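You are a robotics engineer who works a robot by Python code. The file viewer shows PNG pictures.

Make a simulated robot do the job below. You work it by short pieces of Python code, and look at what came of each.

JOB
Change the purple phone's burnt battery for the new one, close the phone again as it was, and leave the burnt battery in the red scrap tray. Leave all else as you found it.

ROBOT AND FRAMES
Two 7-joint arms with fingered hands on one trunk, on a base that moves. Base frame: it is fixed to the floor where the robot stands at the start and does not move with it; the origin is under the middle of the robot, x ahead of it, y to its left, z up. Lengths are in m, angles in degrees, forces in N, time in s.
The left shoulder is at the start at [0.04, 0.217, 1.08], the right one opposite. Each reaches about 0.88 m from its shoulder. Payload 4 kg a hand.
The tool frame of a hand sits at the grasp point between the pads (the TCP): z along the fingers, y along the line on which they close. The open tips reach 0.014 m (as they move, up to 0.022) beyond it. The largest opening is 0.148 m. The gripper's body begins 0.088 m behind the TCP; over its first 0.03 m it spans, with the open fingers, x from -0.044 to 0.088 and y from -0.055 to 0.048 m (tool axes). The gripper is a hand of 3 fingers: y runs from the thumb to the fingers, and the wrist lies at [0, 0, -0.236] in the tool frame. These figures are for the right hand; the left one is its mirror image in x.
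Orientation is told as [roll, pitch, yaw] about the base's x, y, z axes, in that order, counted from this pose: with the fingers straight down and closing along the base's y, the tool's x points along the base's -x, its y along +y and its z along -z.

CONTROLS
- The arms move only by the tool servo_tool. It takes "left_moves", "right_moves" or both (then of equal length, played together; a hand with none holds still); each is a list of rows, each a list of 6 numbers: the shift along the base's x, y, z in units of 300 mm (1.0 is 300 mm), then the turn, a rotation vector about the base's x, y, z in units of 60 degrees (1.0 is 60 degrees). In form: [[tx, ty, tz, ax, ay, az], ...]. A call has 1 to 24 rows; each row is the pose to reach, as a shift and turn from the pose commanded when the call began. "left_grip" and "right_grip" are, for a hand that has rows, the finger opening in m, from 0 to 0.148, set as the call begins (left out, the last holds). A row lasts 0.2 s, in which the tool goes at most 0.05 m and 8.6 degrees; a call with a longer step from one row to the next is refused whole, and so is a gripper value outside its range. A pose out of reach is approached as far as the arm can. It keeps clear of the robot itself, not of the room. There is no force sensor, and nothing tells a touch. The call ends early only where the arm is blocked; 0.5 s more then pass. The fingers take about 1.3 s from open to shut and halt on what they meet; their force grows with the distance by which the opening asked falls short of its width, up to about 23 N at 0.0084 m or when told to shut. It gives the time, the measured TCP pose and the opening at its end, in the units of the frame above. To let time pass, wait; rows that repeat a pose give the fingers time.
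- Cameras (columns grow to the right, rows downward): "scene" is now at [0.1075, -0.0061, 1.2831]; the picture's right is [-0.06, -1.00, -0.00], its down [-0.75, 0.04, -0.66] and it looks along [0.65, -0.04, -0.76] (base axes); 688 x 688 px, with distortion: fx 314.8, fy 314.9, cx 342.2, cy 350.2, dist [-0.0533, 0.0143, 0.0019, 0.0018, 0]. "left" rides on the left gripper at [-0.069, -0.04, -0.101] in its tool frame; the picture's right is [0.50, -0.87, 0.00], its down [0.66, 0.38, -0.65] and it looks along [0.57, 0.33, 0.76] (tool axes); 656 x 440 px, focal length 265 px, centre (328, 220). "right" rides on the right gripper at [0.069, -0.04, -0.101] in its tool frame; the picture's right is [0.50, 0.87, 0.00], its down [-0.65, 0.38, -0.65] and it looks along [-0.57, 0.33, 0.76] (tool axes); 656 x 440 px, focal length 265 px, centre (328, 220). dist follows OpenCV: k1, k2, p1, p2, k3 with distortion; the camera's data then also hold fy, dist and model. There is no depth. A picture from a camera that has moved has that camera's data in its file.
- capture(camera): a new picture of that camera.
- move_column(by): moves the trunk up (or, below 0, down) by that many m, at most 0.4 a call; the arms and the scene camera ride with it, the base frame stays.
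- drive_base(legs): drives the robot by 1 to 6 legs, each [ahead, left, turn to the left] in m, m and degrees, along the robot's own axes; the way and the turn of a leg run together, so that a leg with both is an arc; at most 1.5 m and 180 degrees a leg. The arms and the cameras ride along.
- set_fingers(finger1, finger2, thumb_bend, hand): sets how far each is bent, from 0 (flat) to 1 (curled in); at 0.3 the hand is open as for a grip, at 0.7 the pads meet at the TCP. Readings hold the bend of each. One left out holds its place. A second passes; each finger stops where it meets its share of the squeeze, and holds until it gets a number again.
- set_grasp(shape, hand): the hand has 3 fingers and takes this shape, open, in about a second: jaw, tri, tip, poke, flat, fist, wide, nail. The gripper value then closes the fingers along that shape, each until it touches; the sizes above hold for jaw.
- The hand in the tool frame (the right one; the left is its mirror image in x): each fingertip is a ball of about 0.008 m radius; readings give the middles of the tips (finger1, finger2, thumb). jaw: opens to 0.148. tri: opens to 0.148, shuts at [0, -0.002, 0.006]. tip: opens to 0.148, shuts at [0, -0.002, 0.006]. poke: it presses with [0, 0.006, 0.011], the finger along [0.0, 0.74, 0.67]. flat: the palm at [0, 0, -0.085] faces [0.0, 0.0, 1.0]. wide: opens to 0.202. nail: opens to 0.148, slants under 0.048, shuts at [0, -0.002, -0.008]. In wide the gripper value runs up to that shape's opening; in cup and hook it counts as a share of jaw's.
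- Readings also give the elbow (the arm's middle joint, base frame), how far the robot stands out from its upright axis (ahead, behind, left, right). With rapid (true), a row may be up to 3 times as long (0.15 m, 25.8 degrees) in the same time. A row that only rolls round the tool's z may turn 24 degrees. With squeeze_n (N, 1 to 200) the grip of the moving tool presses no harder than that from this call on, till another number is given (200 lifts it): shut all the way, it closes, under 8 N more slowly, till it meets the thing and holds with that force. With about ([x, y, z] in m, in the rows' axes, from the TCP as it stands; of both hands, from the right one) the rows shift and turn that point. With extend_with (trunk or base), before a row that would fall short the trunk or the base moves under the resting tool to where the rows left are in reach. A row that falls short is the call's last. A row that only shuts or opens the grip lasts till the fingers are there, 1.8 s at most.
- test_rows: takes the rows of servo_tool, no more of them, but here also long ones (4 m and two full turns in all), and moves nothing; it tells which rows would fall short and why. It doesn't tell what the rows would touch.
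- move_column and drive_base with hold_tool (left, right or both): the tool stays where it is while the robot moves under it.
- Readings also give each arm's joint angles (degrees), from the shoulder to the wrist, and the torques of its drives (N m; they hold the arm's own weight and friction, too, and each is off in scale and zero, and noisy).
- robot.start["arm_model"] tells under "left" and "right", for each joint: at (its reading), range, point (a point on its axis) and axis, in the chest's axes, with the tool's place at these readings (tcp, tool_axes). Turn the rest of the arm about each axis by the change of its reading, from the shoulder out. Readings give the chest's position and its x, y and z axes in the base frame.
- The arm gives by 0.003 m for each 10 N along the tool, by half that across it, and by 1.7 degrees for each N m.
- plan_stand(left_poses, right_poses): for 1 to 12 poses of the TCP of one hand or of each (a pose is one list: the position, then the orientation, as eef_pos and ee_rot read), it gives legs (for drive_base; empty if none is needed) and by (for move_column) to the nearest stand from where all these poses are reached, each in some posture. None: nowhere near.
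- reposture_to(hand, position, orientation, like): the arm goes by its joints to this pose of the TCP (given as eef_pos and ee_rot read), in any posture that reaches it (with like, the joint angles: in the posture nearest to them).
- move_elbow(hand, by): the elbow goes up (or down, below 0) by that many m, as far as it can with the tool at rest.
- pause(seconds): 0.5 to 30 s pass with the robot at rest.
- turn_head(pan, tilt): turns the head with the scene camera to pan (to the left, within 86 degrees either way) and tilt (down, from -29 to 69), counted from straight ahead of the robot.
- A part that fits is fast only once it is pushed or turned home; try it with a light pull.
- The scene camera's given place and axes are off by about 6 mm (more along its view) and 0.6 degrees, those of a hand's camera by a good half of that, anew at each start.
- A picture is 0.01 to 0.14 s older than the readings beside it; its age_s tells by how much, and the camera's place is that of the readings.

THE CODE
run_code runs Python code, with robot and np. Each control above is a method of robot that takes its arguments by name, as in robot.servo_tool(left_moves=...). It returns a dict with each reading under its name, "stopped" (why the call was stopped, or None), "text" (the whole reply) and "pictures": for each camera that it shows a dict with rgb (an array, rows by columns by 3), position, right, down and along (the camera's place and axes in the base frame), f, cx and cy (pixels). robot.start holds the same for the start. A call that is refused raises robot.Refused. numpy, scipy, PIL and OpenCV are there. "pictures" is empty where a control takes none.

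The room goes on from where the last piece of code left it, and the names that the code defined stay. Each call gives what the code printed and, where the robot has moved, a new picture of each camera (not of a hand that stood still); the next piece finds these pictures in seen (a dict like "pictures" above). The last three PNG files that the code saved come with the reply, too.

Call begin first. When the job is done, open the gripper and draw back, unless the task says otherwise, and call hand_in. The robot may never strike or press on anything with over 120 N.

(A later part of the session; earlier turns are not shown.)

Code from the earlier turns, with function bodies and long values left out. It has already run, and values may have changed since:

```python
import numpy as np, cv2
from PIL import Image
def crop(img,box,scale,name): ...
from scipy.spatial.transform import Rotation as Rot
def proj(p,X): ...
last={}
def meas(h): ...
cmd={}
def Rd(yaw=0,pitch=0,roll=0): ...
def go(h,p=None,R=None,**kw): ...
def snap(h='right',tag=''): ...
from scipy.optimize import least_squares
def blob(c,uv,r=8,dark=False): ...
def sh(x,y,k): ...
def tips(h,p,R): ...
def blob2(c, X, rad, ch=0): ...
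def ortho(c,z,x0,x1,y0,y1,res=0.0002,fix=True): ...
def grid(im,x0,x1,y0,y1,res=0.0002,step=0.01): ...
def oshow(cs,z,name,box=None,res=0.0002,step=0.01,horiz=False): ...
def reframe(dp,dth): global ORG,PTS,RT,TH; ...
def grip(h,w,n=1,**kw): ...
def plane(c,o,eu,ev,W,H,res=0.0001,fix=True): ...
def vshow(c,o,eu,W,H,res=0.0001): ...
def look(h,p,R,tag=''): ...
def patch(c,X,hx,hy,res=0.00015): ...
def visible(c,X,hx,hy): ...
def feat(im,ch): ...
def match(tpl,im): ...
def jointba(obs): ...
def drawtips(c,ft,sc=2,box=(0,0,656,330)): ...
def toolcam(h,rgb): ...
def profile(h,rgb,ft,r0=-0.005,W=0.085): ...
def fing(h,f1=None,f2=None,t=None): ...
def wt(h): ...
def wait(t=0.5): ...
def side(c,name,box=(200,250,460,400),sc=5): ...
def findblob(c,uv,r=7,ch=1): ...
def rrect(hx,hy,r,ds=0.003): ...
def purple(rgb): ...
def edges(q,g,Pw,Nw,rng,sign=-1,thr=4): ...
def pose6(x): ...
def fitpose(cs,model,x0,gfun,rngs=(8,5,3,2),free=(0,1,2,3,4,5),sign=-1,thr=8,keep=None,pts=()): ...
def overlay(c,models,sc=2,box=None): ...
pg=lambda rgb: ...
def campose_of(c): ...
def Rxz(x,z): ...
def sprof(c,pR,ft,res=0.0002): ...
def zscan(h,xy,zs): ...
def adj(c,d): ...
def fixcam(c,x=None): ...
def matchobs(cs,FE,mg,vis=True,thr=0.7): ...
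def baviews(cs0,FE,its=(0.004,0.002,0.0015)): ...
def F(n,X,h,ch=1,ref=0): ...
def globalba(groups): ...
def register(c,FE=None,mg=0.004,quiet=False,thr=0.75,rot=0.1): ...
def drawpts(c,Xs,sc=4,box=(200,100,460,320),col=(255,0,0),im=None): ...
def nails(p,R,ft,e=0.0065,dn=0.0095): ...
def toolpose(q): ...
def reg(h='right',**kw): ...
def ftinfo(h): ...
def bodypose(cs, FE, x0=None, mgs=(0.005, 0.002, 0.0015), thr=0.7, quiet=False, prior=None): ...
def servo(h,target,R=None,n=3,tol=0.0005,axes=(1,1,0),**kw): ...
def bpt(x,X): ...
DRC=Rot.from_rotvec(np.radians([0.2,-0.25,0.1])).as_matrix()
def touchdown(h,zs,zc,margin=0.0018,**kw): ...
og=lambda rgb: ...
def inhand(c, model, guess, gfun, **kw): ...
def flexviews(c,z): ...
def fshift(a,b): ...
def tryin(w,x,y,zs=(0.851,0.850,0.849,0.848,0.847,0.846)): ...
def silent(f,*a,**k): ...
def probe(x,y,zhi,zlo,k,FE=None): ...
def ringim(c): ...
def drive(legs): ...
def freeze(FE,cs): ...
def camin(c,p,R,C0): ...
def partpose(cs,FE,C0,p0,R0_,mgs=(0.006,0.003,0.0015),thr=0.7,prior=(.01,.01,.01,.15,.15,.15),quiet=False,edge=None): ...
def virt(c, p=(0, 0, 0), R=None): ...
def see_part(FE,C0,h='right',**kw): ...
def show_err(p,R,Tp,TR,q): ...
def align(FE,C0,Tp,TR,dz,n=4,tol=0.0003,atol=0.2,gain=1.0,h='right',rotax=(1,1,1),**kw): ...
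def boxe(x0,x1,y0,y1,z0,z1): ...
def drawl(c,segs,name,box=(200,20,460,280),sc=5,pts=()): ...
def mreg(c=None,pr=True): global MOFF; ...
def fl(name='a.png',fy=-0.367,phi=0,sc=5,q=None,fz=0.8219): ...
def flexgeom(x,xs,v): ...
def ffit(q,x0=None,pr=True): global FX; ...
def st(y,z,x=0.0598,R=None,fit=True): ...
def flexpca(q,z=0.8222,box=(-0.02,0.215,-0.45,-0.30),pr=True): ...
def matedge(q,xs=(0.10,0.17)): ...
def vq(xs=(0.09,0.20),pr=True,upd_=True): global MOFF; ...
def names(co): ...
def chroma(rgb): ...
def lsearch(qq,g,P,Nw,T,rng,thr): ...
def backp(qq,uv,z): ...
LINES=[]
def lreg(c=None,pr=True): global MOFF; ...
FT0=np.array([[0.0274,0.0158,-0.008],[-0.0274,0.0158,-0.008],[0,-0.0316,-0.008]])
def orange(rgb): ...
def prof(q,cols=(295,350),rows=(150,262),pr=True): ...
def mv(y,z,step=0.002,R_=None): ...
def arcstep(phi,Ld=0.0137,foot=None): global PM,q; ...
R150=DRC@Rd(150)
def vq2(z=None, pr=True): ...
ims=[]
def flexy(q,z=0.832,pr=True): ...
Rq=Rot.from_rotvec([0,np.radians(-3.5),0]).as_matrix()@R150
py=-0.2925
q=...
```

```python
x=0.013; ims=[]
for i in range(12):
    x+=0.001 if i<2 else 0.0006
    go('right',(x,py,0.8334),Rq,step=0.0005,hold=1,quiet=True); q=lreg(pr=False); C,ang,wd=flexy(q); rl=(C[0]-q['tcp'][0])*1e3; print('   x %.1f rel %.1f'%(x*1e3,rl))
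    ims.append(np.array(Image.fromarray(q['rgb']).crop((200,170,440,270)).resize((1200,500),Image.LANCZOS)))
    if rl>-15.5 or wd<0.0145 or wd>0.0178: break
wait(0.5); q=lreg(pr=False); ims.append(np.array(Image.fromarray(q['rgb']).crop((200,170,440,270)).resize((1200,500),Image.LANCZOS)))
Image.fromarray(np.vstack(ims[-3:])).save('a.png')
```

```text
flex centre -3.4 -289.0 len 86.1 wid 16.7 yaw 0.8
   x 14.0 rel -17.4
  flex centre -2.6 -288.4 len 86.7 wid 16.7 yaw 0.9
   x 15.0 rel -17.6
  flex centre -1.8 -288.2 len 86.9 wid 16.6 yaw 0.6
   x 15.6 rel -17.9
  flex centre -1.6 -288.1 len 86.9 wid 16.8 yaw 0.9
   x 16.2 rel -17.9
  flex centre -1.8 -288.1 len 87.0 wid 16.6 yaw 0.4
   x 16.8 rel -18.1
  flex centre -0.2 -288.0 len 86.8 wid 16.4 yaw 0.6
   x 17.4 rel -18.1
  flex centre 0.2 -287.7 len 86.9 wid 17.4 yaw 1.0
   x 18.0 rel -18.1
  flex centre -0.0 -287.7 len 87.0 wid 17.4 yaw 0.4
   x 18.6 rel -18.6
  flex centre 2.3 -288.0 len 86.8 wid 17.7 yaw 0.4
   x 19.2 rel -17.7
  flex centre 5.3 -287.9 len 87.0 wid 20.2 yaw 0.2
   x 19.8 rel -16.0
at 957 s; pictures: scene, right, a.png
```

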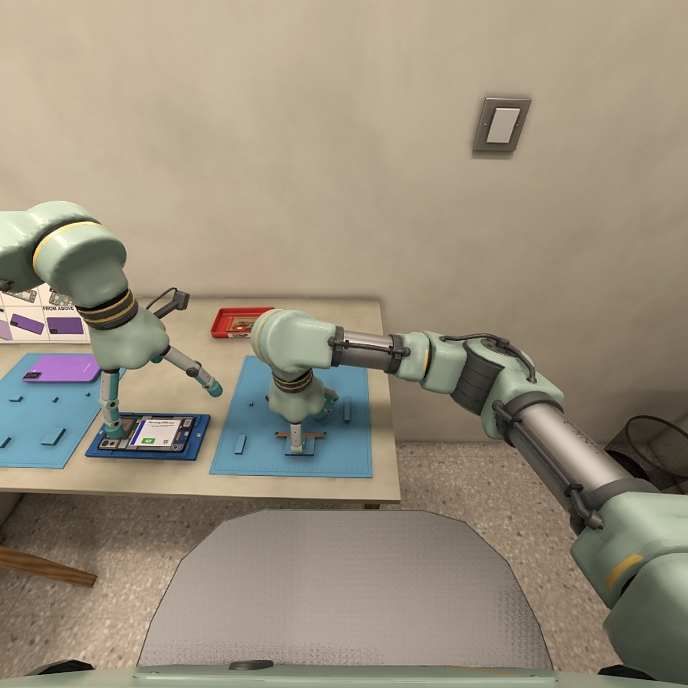

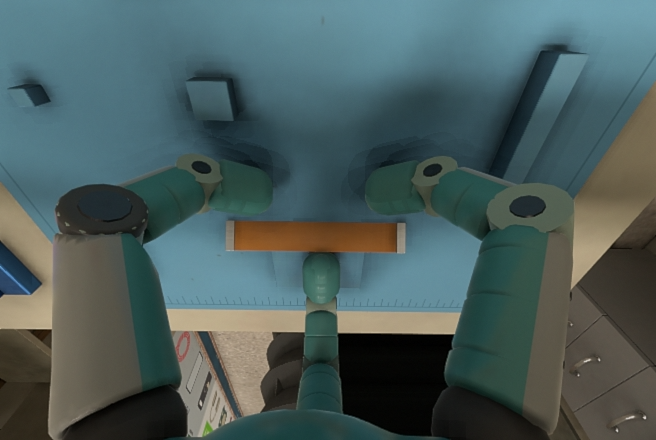

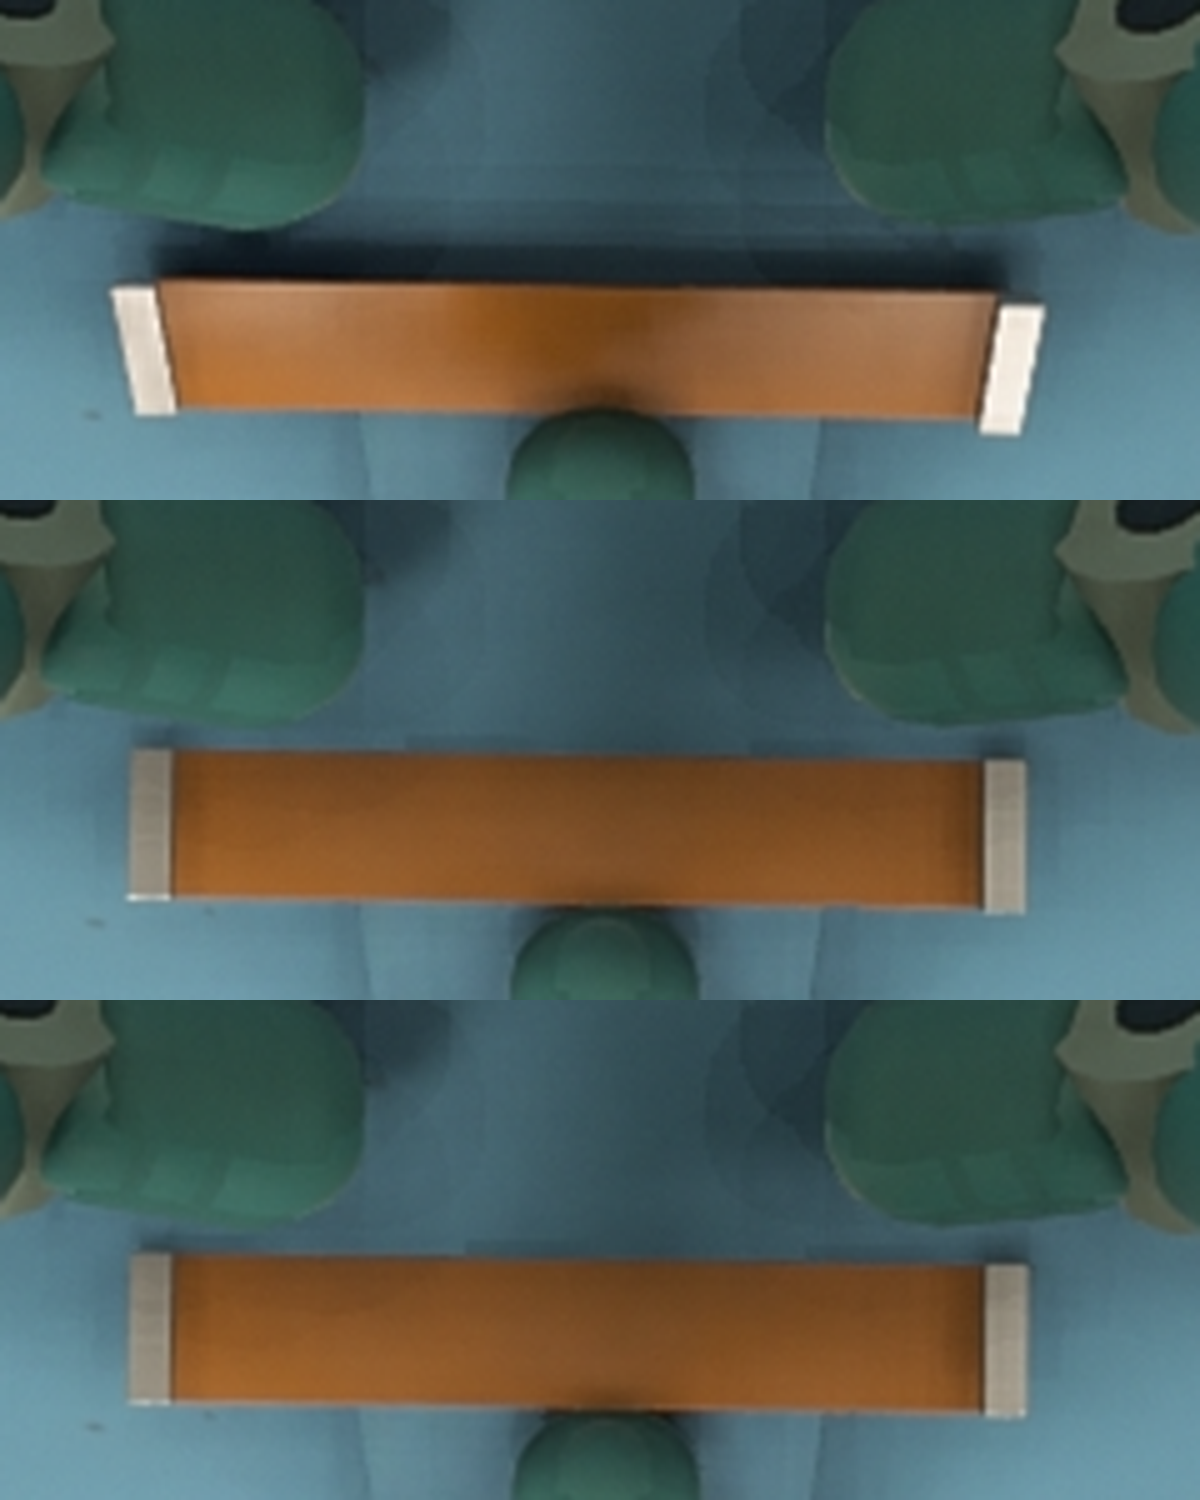

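```python
def lean(q,pr=True):
    o=orange(q['rgb']); out=[]
    for c0 in (296,338):
        v=o[150:275,c0:c0+10].mean(1); idx=np.nonzero(v>0.5)[0]
        if len(idx)<2: print('  no orange'); return None
        a,b=idx[0],idx[-1]; va=a-(v[a]-0.5)/(v[a]-v[a-1]+1e-9); vb=b+(v[b]-0.5)/(v[b]-v[min(b+1,len(v)-1)]+1e-9); u=c0+4.5
        foot=backp(q,(u,150+va+0.3),0.8219); ang=np.arctan2(0.0098,foot[0]+0.0005-0.0003); top=foot+0.016*np.array([-np.cos(ang),0,np.sin(ang)])
        out.append([foot[0],np.degrees(ang),proj(q,top)[0][1]-(150+vb-0.3)])
    out=np.array(out); m=out.mean(0)
    if pr: print('   foot x %.1f (%.1f %.1f) angle %.0f, top row residual %.1f px'%(m[0]*1e3,out[0,0]*1e3,out[1,0]*1e3,m[1],m[2]))
    return m
lean(q)
go('right',(0.016,py,0.836),Rq,step=0.002,quiet=True)
go('right',(0.010,py,0.848),Rq,step=0.004,quiet=True)
Rf=Rot.from_rotvec([np.radians(-0.5),np.radians(18),0]).as_matrix()@R150
go('right',(0.008,-0.2905,0.846),Rf,step=0.004,astep=4,hold=2,quiet=True); q=lreg(); lean(q); print(last['right_joint angles'])
go('right',(0.008,-0.2905,0.836),Rf,step=0.004,hold=1,quiet=True); q=lreg(); lean(q)
print(np.round((q['tcp']+FT0@q['R'].T)*1e3,1))
crop(q['rgb'],(180,130,480,300),4.5,'a.png')
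```

```text
foot x 7.2 (7.0 7.3) angle 53, top row residual 1.9 px
cmd [   8.  -290.5  846. ] lreg [   8.8 -289.9  844.4] [ 0.2  -0.25  0.02] [0, 15, 0, 15] med 0.05
   foot x 6.7 (6.7 6.7) angle 55, top row residual 3.6 px
[72.8, -0.7, -78.2, 78.2, 133.0, -127.2, -116.3]
cmd [   8.  -290.5  836. ] lreg [   9.  -288.7  833.7] [ 0.23 -0.2   0.03] [0, 11, 0, 9] med 0.07
   foot x 7.1 (7.1 7.2) angle 53, top row residual 4.0 px
[[  26.6 -316.   836.5]
 [ -18.7 -288.7  850.8]
 [  26.4 -261.3  836.5]]
at 963 s; pictures: scene, right, a.png
```

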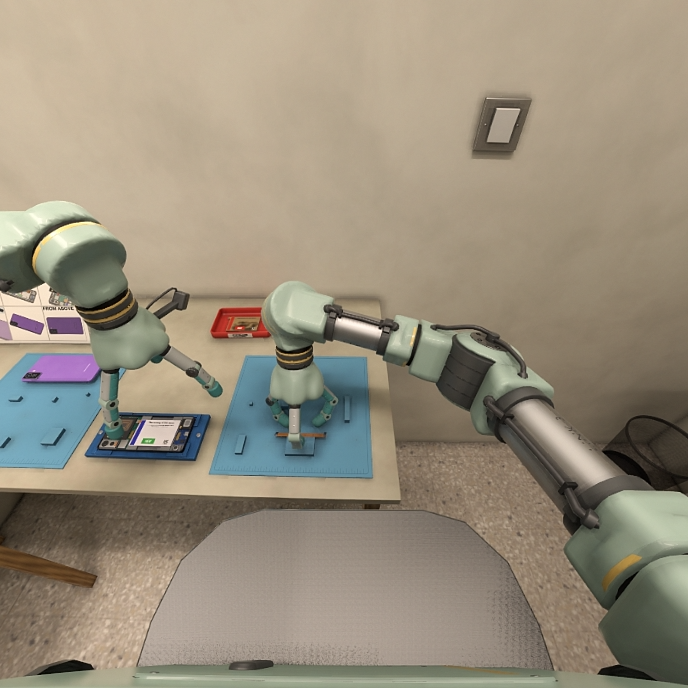

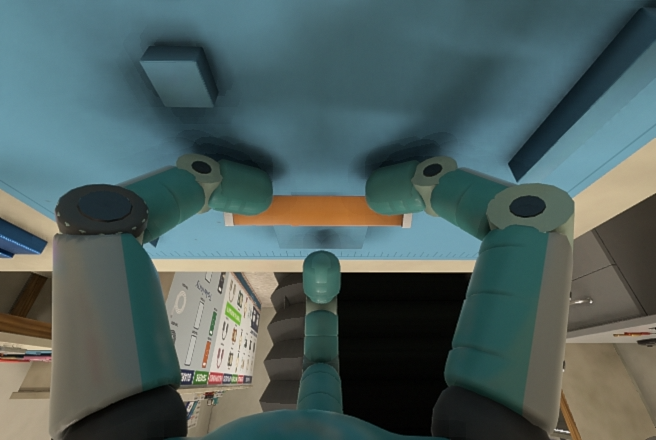

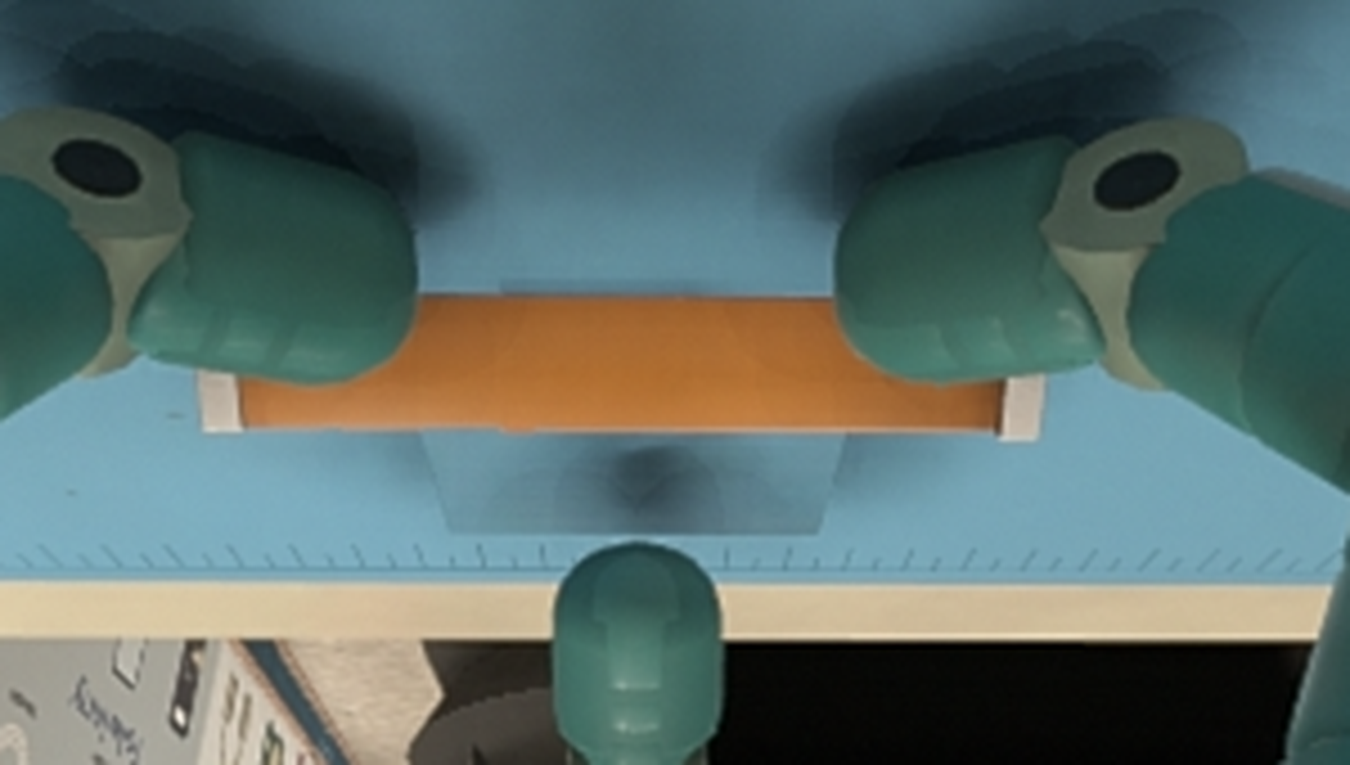

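```python
def vq3():
    c=snap('right','far'); p=cmd['right'][0]+[0,0.0015,0.0]
    v=virt(c,p,cmd['right'][1]); d=np.zeros(6); g=chroma(c['rgb'])
    for rng in(7,3):
        qq=adj(v,d); E=[(X,lsearch(qq,g,X,Nw,T,rng,12)) for _,X,Nw,T in (LINES[1],LINES[3])]
        Pp=np.array([X[k] for X,o in E for k,_,_ in o]); UV=np.array([uv for X,o in E for _,uv,_ in o]); NN=np.array([n for X,o in E for _,_,n in o])
        def f(z): return np.r_[((proj(adj(v,z),Pp)-UV)*NN).sum(1)/0.3,z/np.r_[0.001,0.002,0.0005,0.003,0.004,0.003]]
        d=least_squares(f,d,x_scale=0.001,loss='cauchy',f_scale=1.5).x
    q=adj(v,d); q['tcp'],q['R']=toolpose(q); print('cmd',np.round(cmd['right'][0]*1e3,1),'tcp',np.round(q['tcp']*1e3,1),'meas',np.round(meas('right')[0]*1e3,1)); return q
go('right',(0.006,-0.2905,0.831),Rf,step=0.003,hold=1,quiet=True); q=vq3(); lean(q)
go('right',(0.004,-0.2905,0.8285),Rf,step=0.002,hold=1,quiet=True); q=vq3(); lean(q)
ims=[]
for x in (0.001,-0.001,-0.003,-0.005):
    go('right',(x,-0.2905,0.8285),Rf,step=0.001,hold=1,quiet=True); q=vq3(); m=lean(q)
    ims.append(np.array(Image.fromarray(q['rgb']).crop((200,180,440,260)).resize((1200,400),Image.LANCZOS)))
    if m is None or m[0]<0.002: break
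Image.fromarray(np.vstack(ims[-3:])).save('a.png')
```

```text
cmd [   6.  -290.5  831. ] tcp [   6.4 -288.3  830.4] meas [   6.9 -290.   830.2]
   foot x 6.6 (6.5 6.6) angle 55, top row residual 4.6 px
cmd [   4.  -290.5  828.5] tcp [   3.9 -289.5  828.6] meas [   4.8 -291.5  829.3]
   foot x 6.6 (6.6 6.6) angle 55, top row residual 4.7 px
cmd [   1.  -290.5  828.5] tcp [   0.9 -289.3  828.5] meas [   1.8 -290.5  829. ]
   foot x 7.1 (7.1 7.1) angle 53, top row residual 4.7 px
cmd [  -1.  -290.5  828.5] tcp [  -0.8 -289.4  828.3] meas [   0.2 -290.6  827. ]
   foot x 7.0 (6.9 7.0) angle 54, top row residual 4.7 px
cmd [  -3.  -290.5  828.5] tcp [  -2.6 -288.8  827.9] meas [  -1.2 -289.2  828.5]
   foot x 6.9 (6.9 6.9) angle 54, top row residual 4.5 px
cmd [  -5.  -290.5  828.5] tcp [  -4.7 -290.6  828.1] meas [  -2.7 -291.1  828.7]
   foot x 6.0 (6.0 6.0) angle 58, top row residual 4.5 px
at 968 s; pictures: scene, right, a.png
```

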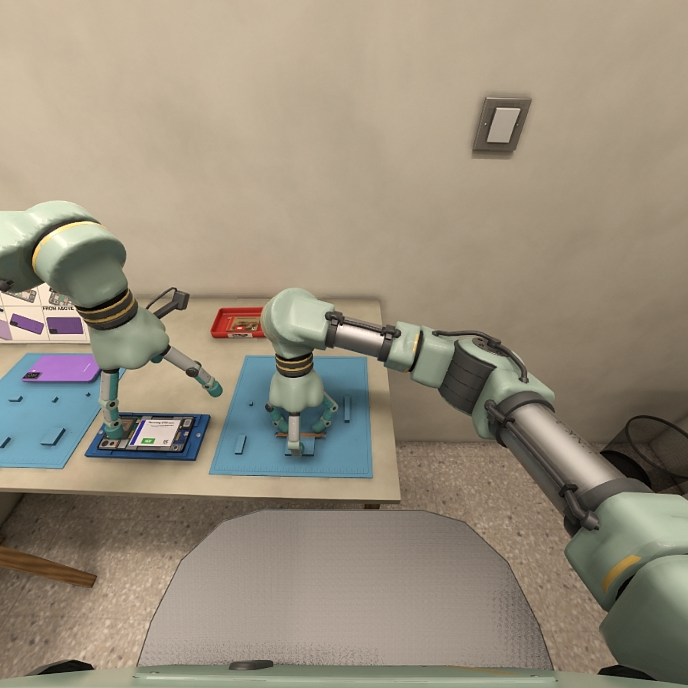

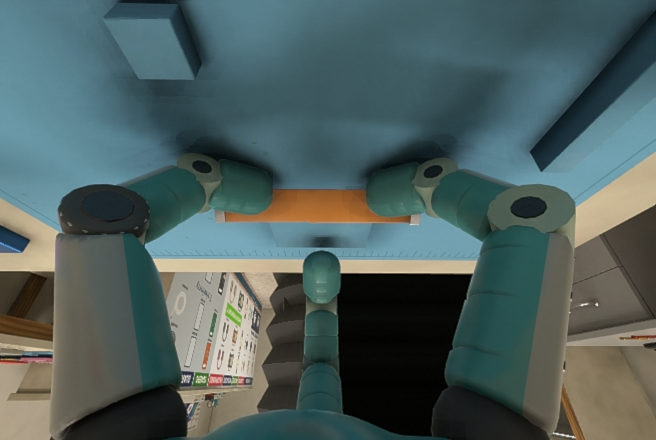

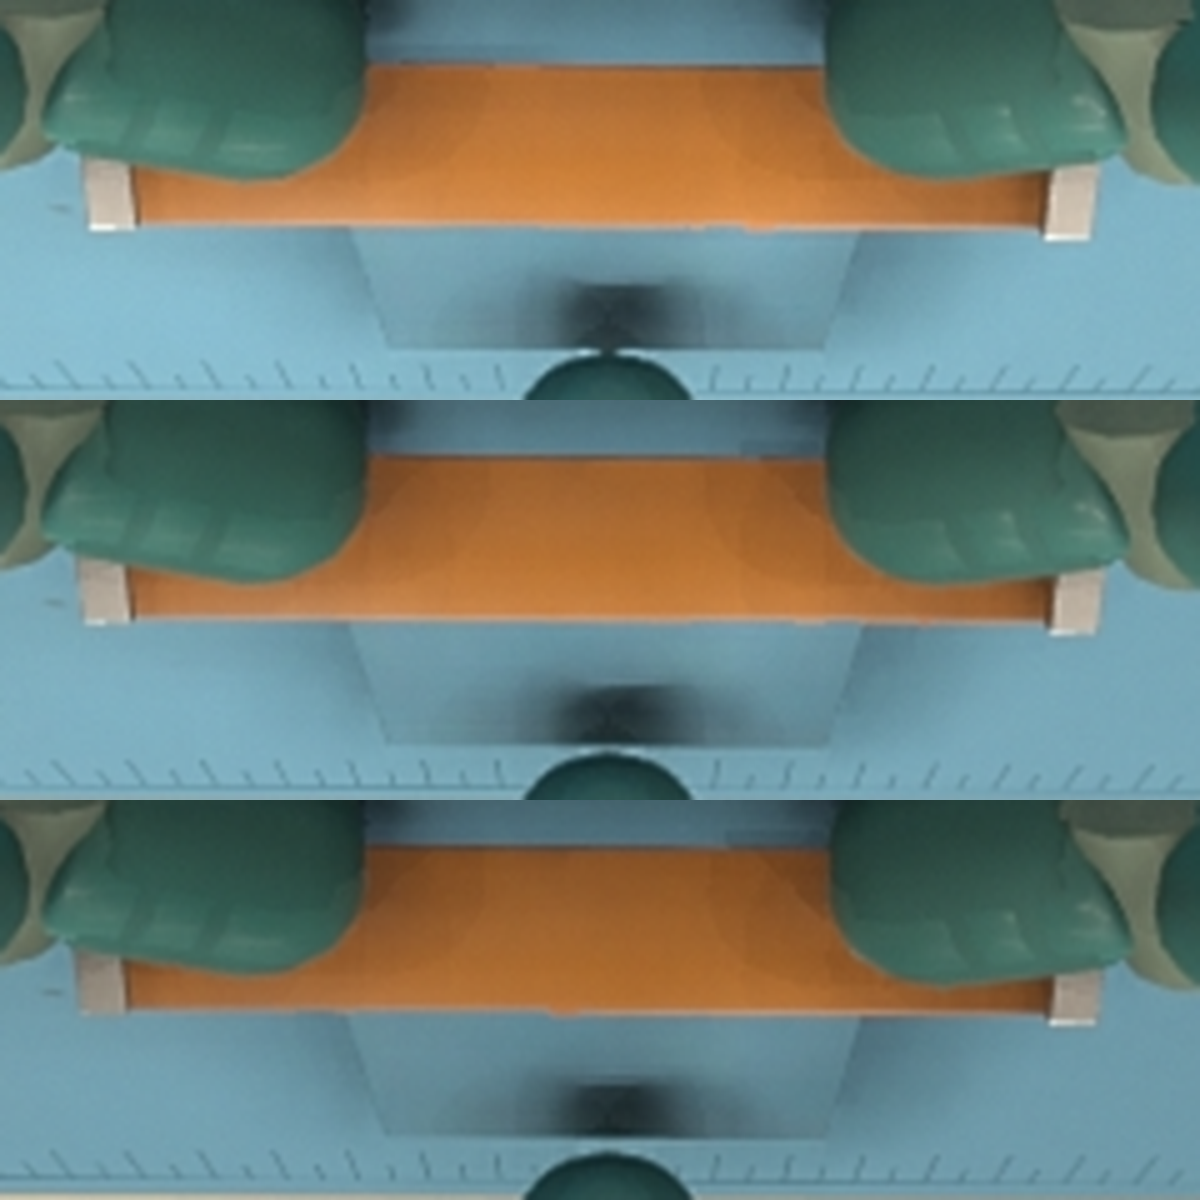

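```python
ims=[]
for x in (-0.006,-0.007,-0.008,-0.009):
    go('right',(x,-0.2905,0.8287),Rf,step=0.001,hold=1,quiet=True); q=vq3(); m=lean(q)
    ims.append(np.array(Image.fromarray(q['rgb']).crop((200,170,440,250)).resize((1200,400),Image.LANCZOS)))
    if m is None or m[0]<0.0018: break
ftinfo('right')
Image.fromarray(np.vstack(ims[-3:])).save('a.png')
```

```text
cmd [  -6.  -290.5  828.7] tcp [  -5.7 -290.   828.2] meas [  -2.7 -290.6  828. ]
   foot x 5.1 (5.1 5.1) angle 62, top row residual 3.9 px
cmd [  -7.  -290.5  828.7] tcp [  -6.5 -290.8  828.1] meas [  -2.9 -290.6  828.1]
   foot x 4.3 (4.3 4.3) angle 65, top row residual 3.7 px
cmd [  -8.  -290.5  828.7] tcp [  -7.6 -290.9  828.2] meas [  -3.7 -290.7  829.7]
   foot x 3.1 (3.2 3.1) angle 71, top row residual 2.7 px
cmd [  -9.  -290.5  828.7] tcp [  -8.4 -291.1  827.9] meas [  -3.8 -290.4  829.5]
   foot x 2.3 (2.3 2.4) angle 76, top row residual 2.1 px
 r [32.6 31.9 30.8] zt [-9.2 -8.2 -6.9] w 0.0481 [0.61, 0.61, 0.5]
at 970 s; pictures: scene, a.png
```

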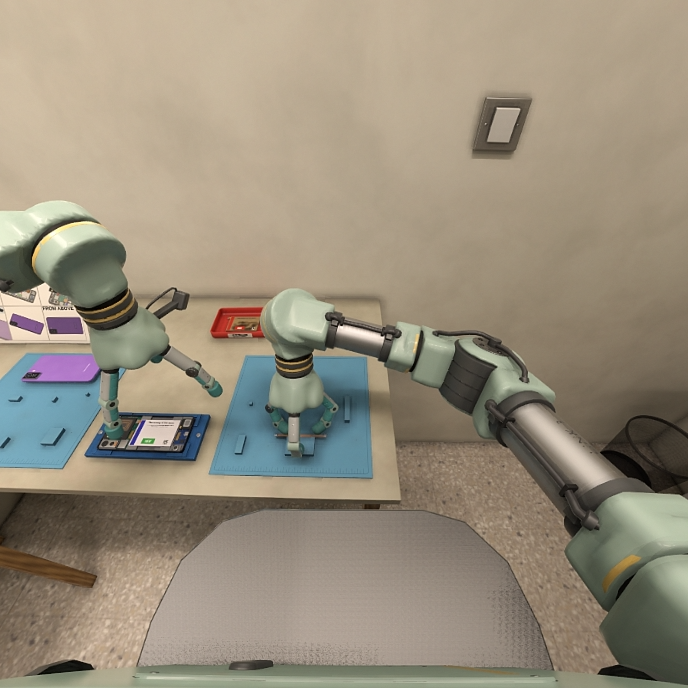

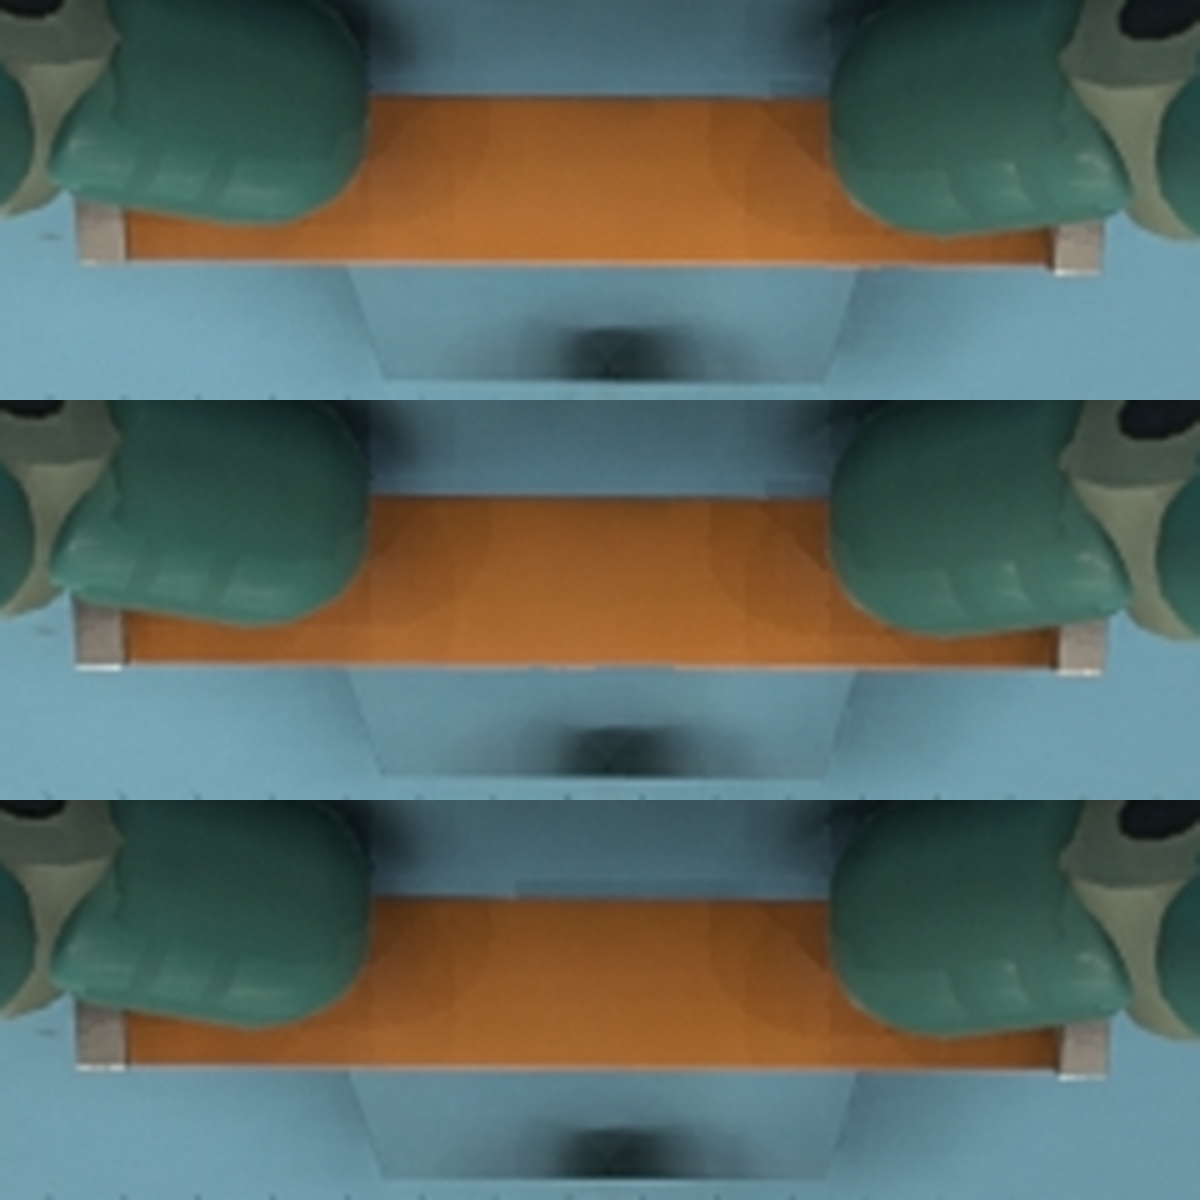

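```python
go('right',(0.002,-0.2905,0.8287),Rf,step=0.002,hold=1,quiet=True); q=vq3(); m=lean(q); ftinfo('right')
a_=np.array(Image.fromarray(q['rgb']).crop((200,170,440,250)).resize((1200,400),Image.LANCZOS))
go('right',(0.010,-0.2905,0.845),Rf,step=0.003,hold=1,quiet=True)
go('right',(0.010,-0.2905,0.865),R150,step=0.005,astep=5,hold=1,quiet=True)
R60b=DRC@Rd(65)
c1=look('right',(0.005,-0.335,0.862),R60b,'lean'); v1=virt(c1,cmd['right'][0]+[0,0.002,0],R60b)
crop(c1['rgb'],(220,130,440,300),6,'b.png'); Image.fromarray(a_).save('a.png')
```

```text
cmd [   2.  -290.5  828.7] tcp [   2.  -288.3  828.6] meas [   0.7 -290.3  827.8]
   foot x 2.6 (2.6 2.7) angle 74, top row residual 1.8 px
 r [32.6 31.9 30. ] zt [-9.2 -8.2 -8.5] w 0.0443 [0.61, 0.61, 0.51]
right t=978.1 pos [ 0.0065 -0.3341  0.8614] rpy [-0.4 -0.1 65.3] err mm [ 1.5  0.9 -0.6] deg [-0.3 -0.2  0.1] w 0.0478 stopped None
at 978 s; pictures: scene, right, b.png, a.png
```

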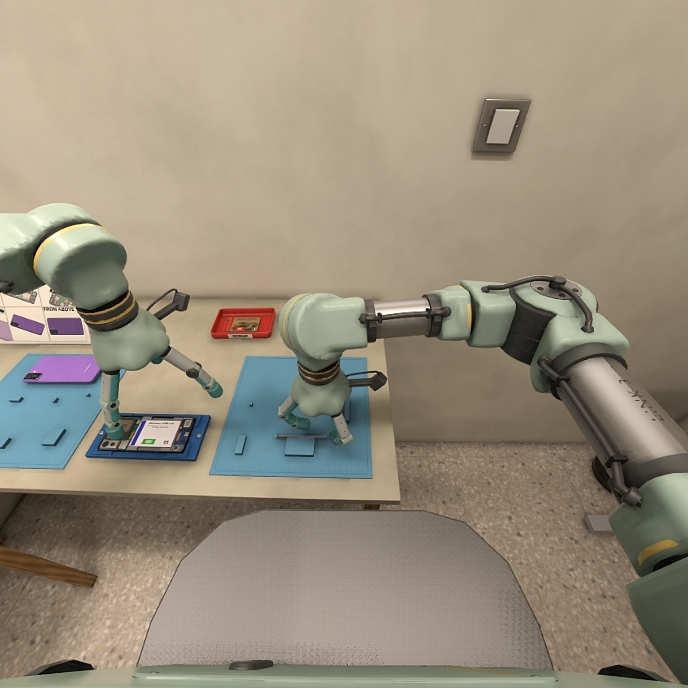

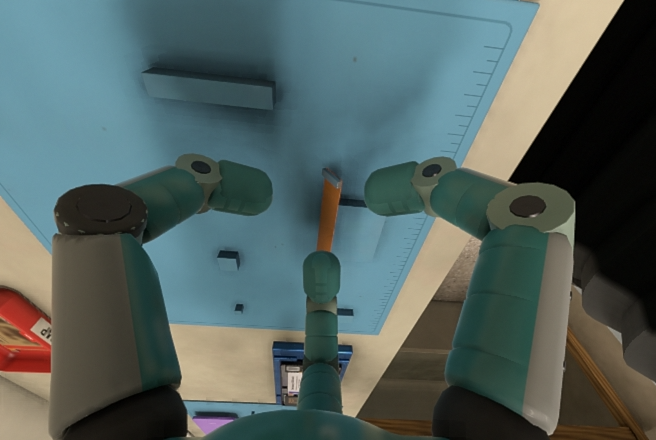

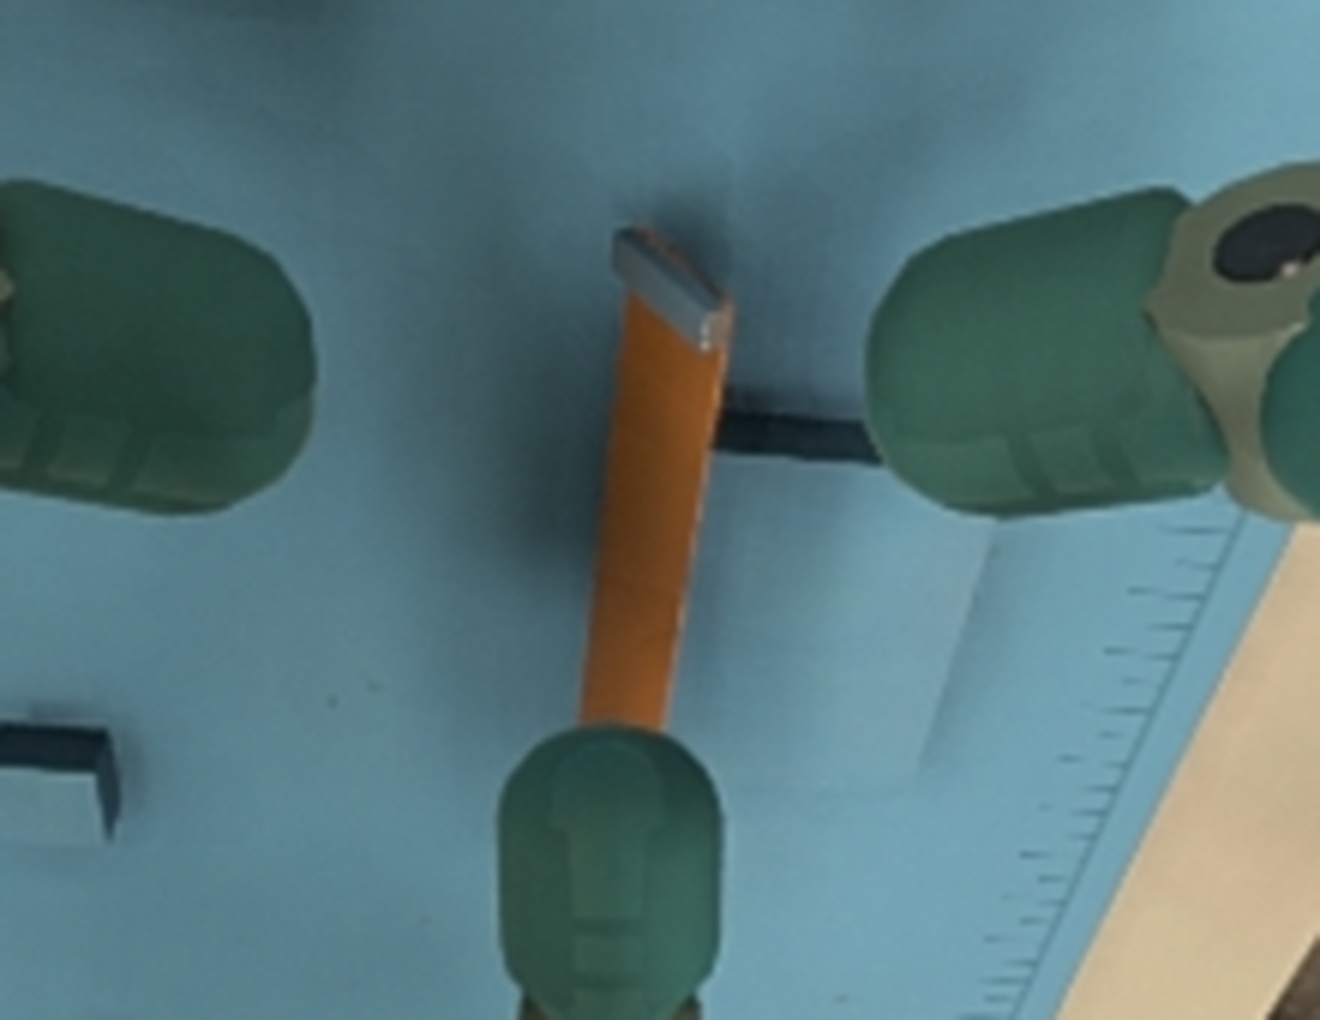

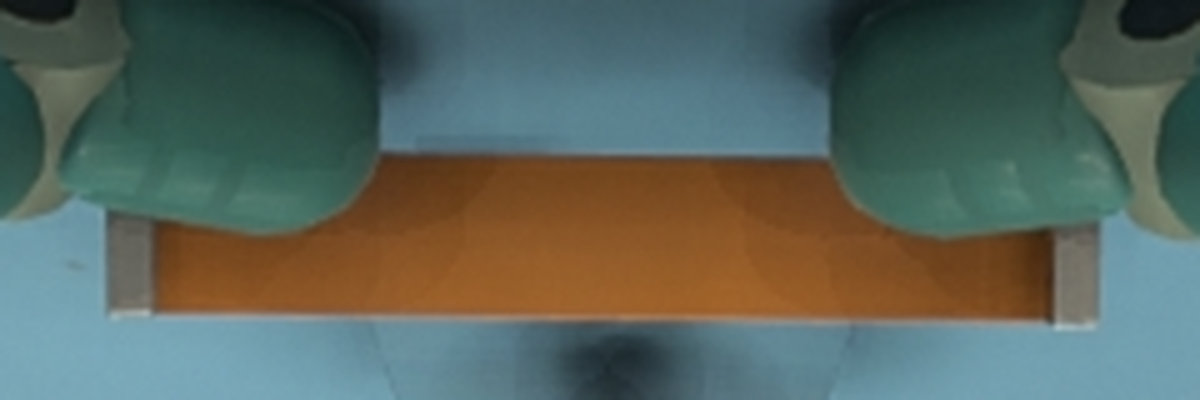

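```python
MOFF=np.array([0,0.002,0.0]); q1=lreg(c1)
ft_=backp(q1,(220+643/6-0.5,130+228/6-0.5),0.8217); print(np.round(ft_*1e3,1))
for a in (50,55,60,65,70,75):
    t_=ft_+0.016*np.array([-np.cos(np.radians(a)),0,np.sin(np.radians(a))]); uv=proj(q1,t_)[0]; print(a,np.round(t_*1e3,1),np.round((uv+0.5-[220,130])*6))
oshow([q1],0.8315,'a.png',box=(-0.05,0.03,-0.35,-0.26),res=0.0001)
```

```text
cmd [   5. -335.  862.] lreg [   6.1 -333.8  861.6] [-0.06 -0.15  0.7 ] [5, 0, 18, 10] med 0.03
[   3.2 -336.3  821.7]
50 [  -7.1 -336.3  834. ] [753. 307.]
55 [  -6.  -336.3  834.8] [741. 311.]
60 [  -4.8 -336.3  835.6] [729. 315.]
65 [  -3.6 -336.3  836.2] [716. 317.]
70 [  -2.3 -336.3  836.7] [702. 319.]
75 [  -1.  -336.3  837.2] [687. 320.]
at 978 s; pictures: a.png
```

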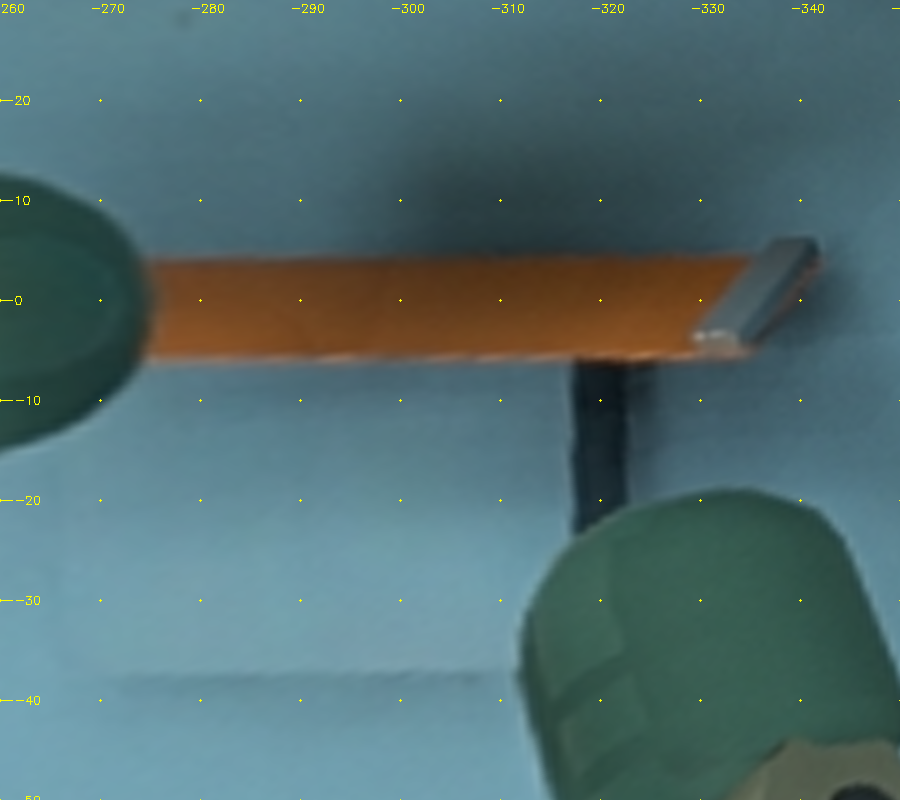

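```python
go('right',(0.010,-0.2905,0.868),R150,step=0.01,astep=7,quiet=True)
Rg=Rot.from_rotvec([np.radians(-0.5),np.radians(-17),0]).as_matrix()@R150
go('right',(0.014,-0.2905,0.862),Rg,step=0.005,astep=5,quiet=True); print(last['right_joint angles'])
go('right',(0.014,-0.2905,0.846),Rg,step=0.004,hold=1); 
go('right',(0.015,-0.2905,0.8418),Rg,step=0.002,hold=1); ftinfo('right')
def shot(): 
    c=snap('right','far'); return np.array(Image.fromarray(c['rgb']).crop((200,185,440,275)).resize((1080,405),Image.LANCZOS))
ims=[shot()]
for x,z in ((0.020,0.8418),(0.023,0.842),(0.025,0.8425)):
    go('right',(x,-0.2905,z),Rg,step=0.001,hold=1); ims.append(shot())
Image.fromarray(np.vstack(ims)).save('a.png')
```

```text
[75.4, 1.3, -85.7, 107.9, 105.9, -128.0, -92.2]
right t=983.7 pos [ 0.0135 -0.2913  0.8456] rpy [ -8.5  14.7 148.8] err mm [-0.5 -0.8 -0.4] deg [ 0.2  0.3 -0.2] w 0.0478 stopped None
right t=984.7 pos [ 0.0152 -0.2908  0.841 ] rpy [ -8.5  14.7 149. ] err mm [ 0.2 -0.3 -0.8] deg [0.2 0.3 0. ] w 0.0478 stopped None
 r [31.  31.9 32. ] zt [-8.3 -8.2 -8.1] w 0.0478 [0.61, 0.61, 0.49]
right t=986.2 pos [ 0.0198 -0.2912  0.8402] rpy [ -8.5  14.7 149. ] err mm [-0.2 -0.7 -1.6] deg [0.2 0.3 0. ] w 0.0478 stopped None
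right t=987.2 pos [ 0.0226 -0.2909  0.8413] rpy [ -8.5  14.7 149. ] err mm [-0.4 -0.4 -0.7] deg [0.2 0.3 0. ] w 0.0478 stopped None
right t=988.2 pos [ 0.0238 -0.2914  0.8421] rpy [ -8.6  14.7 149. ] err mm [-1.2 -0.9 -0.4] deg [0.2 0.3 0.1] w 0.0478 stopped None
at 988 s; pictures: scene, right, a.png
```

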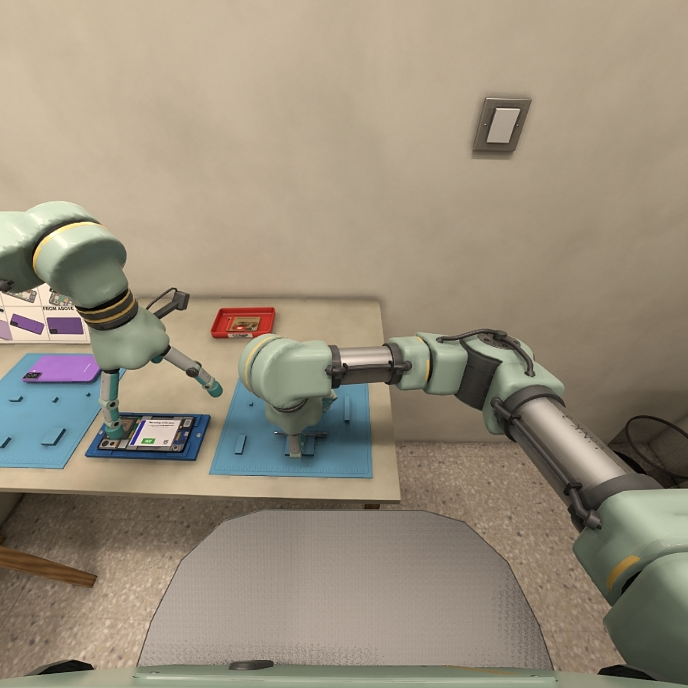

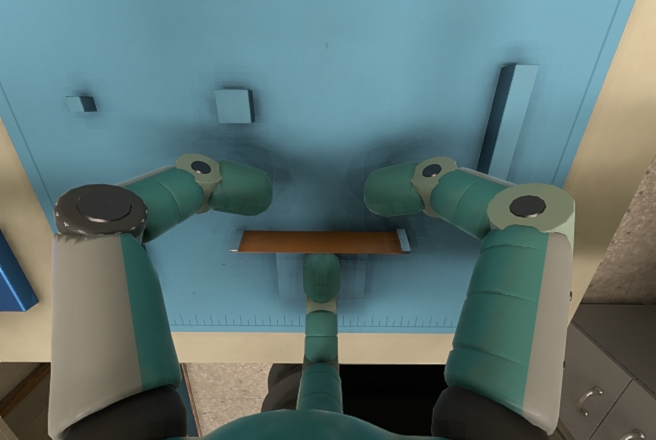

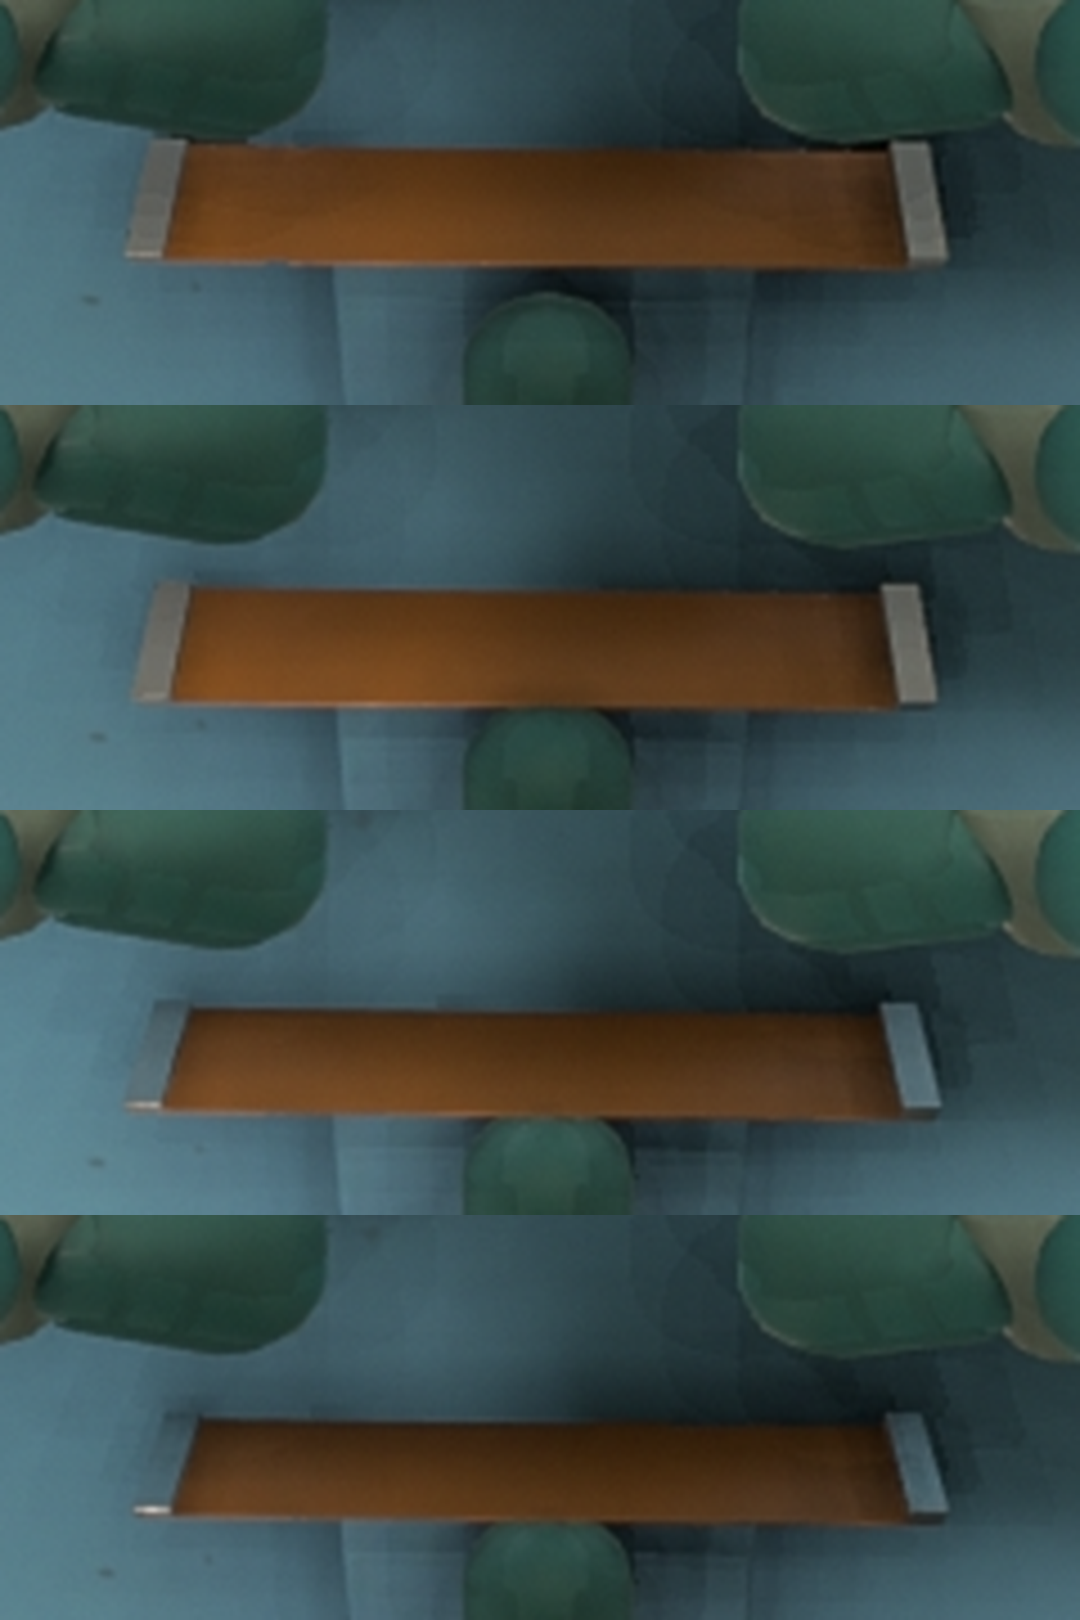

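```python
ims=[]
for x,z in ((0.0275,0.843),(0.030,0.843),(0.0325,0.843),(0.035,0.843)):
    go('right',(x,-0.2905,z),Rg,step=0.001,hold=1); ims.append(shot())
Image.fromarray(np.vstack(ims)).save('a.png')
```

```text
right t=989.1 pos [ 0.029  -0.292   0.8409] rpy [ -8.6  14.8 148.8] err mm [ 1.5 -1.5 -2.1] deg [ 0.2  0.2 -0.1] w 0.0478 stopped None
right t=990.1 pos [ 0.0314 -0.2913  0.8419] rpy [ -8.6  14.8 149. ] err mm [ 1.4 -0.8 -1.1] deg [0.2 0.2 0.1] w 0.0478 stopped None
right t=990.9 pos [ 0.034  -0.2904  0.8421] rpy [ -8.6  14.8 149. ] err mm [ 1.5  0.1 -0.9] deg [0.2 0.2 0.1] w 0.0478 stopped None
right t=992.0 pos [ 0.0367 -0.2902  0.8434] rpy [ -8.5  14.8 149. ] err mm [1.7 0.3 0.4] deg [0.1 0.2 0. ] w 0.0478 stopped None
at 992 s; pictures: scene, right, a.png
```

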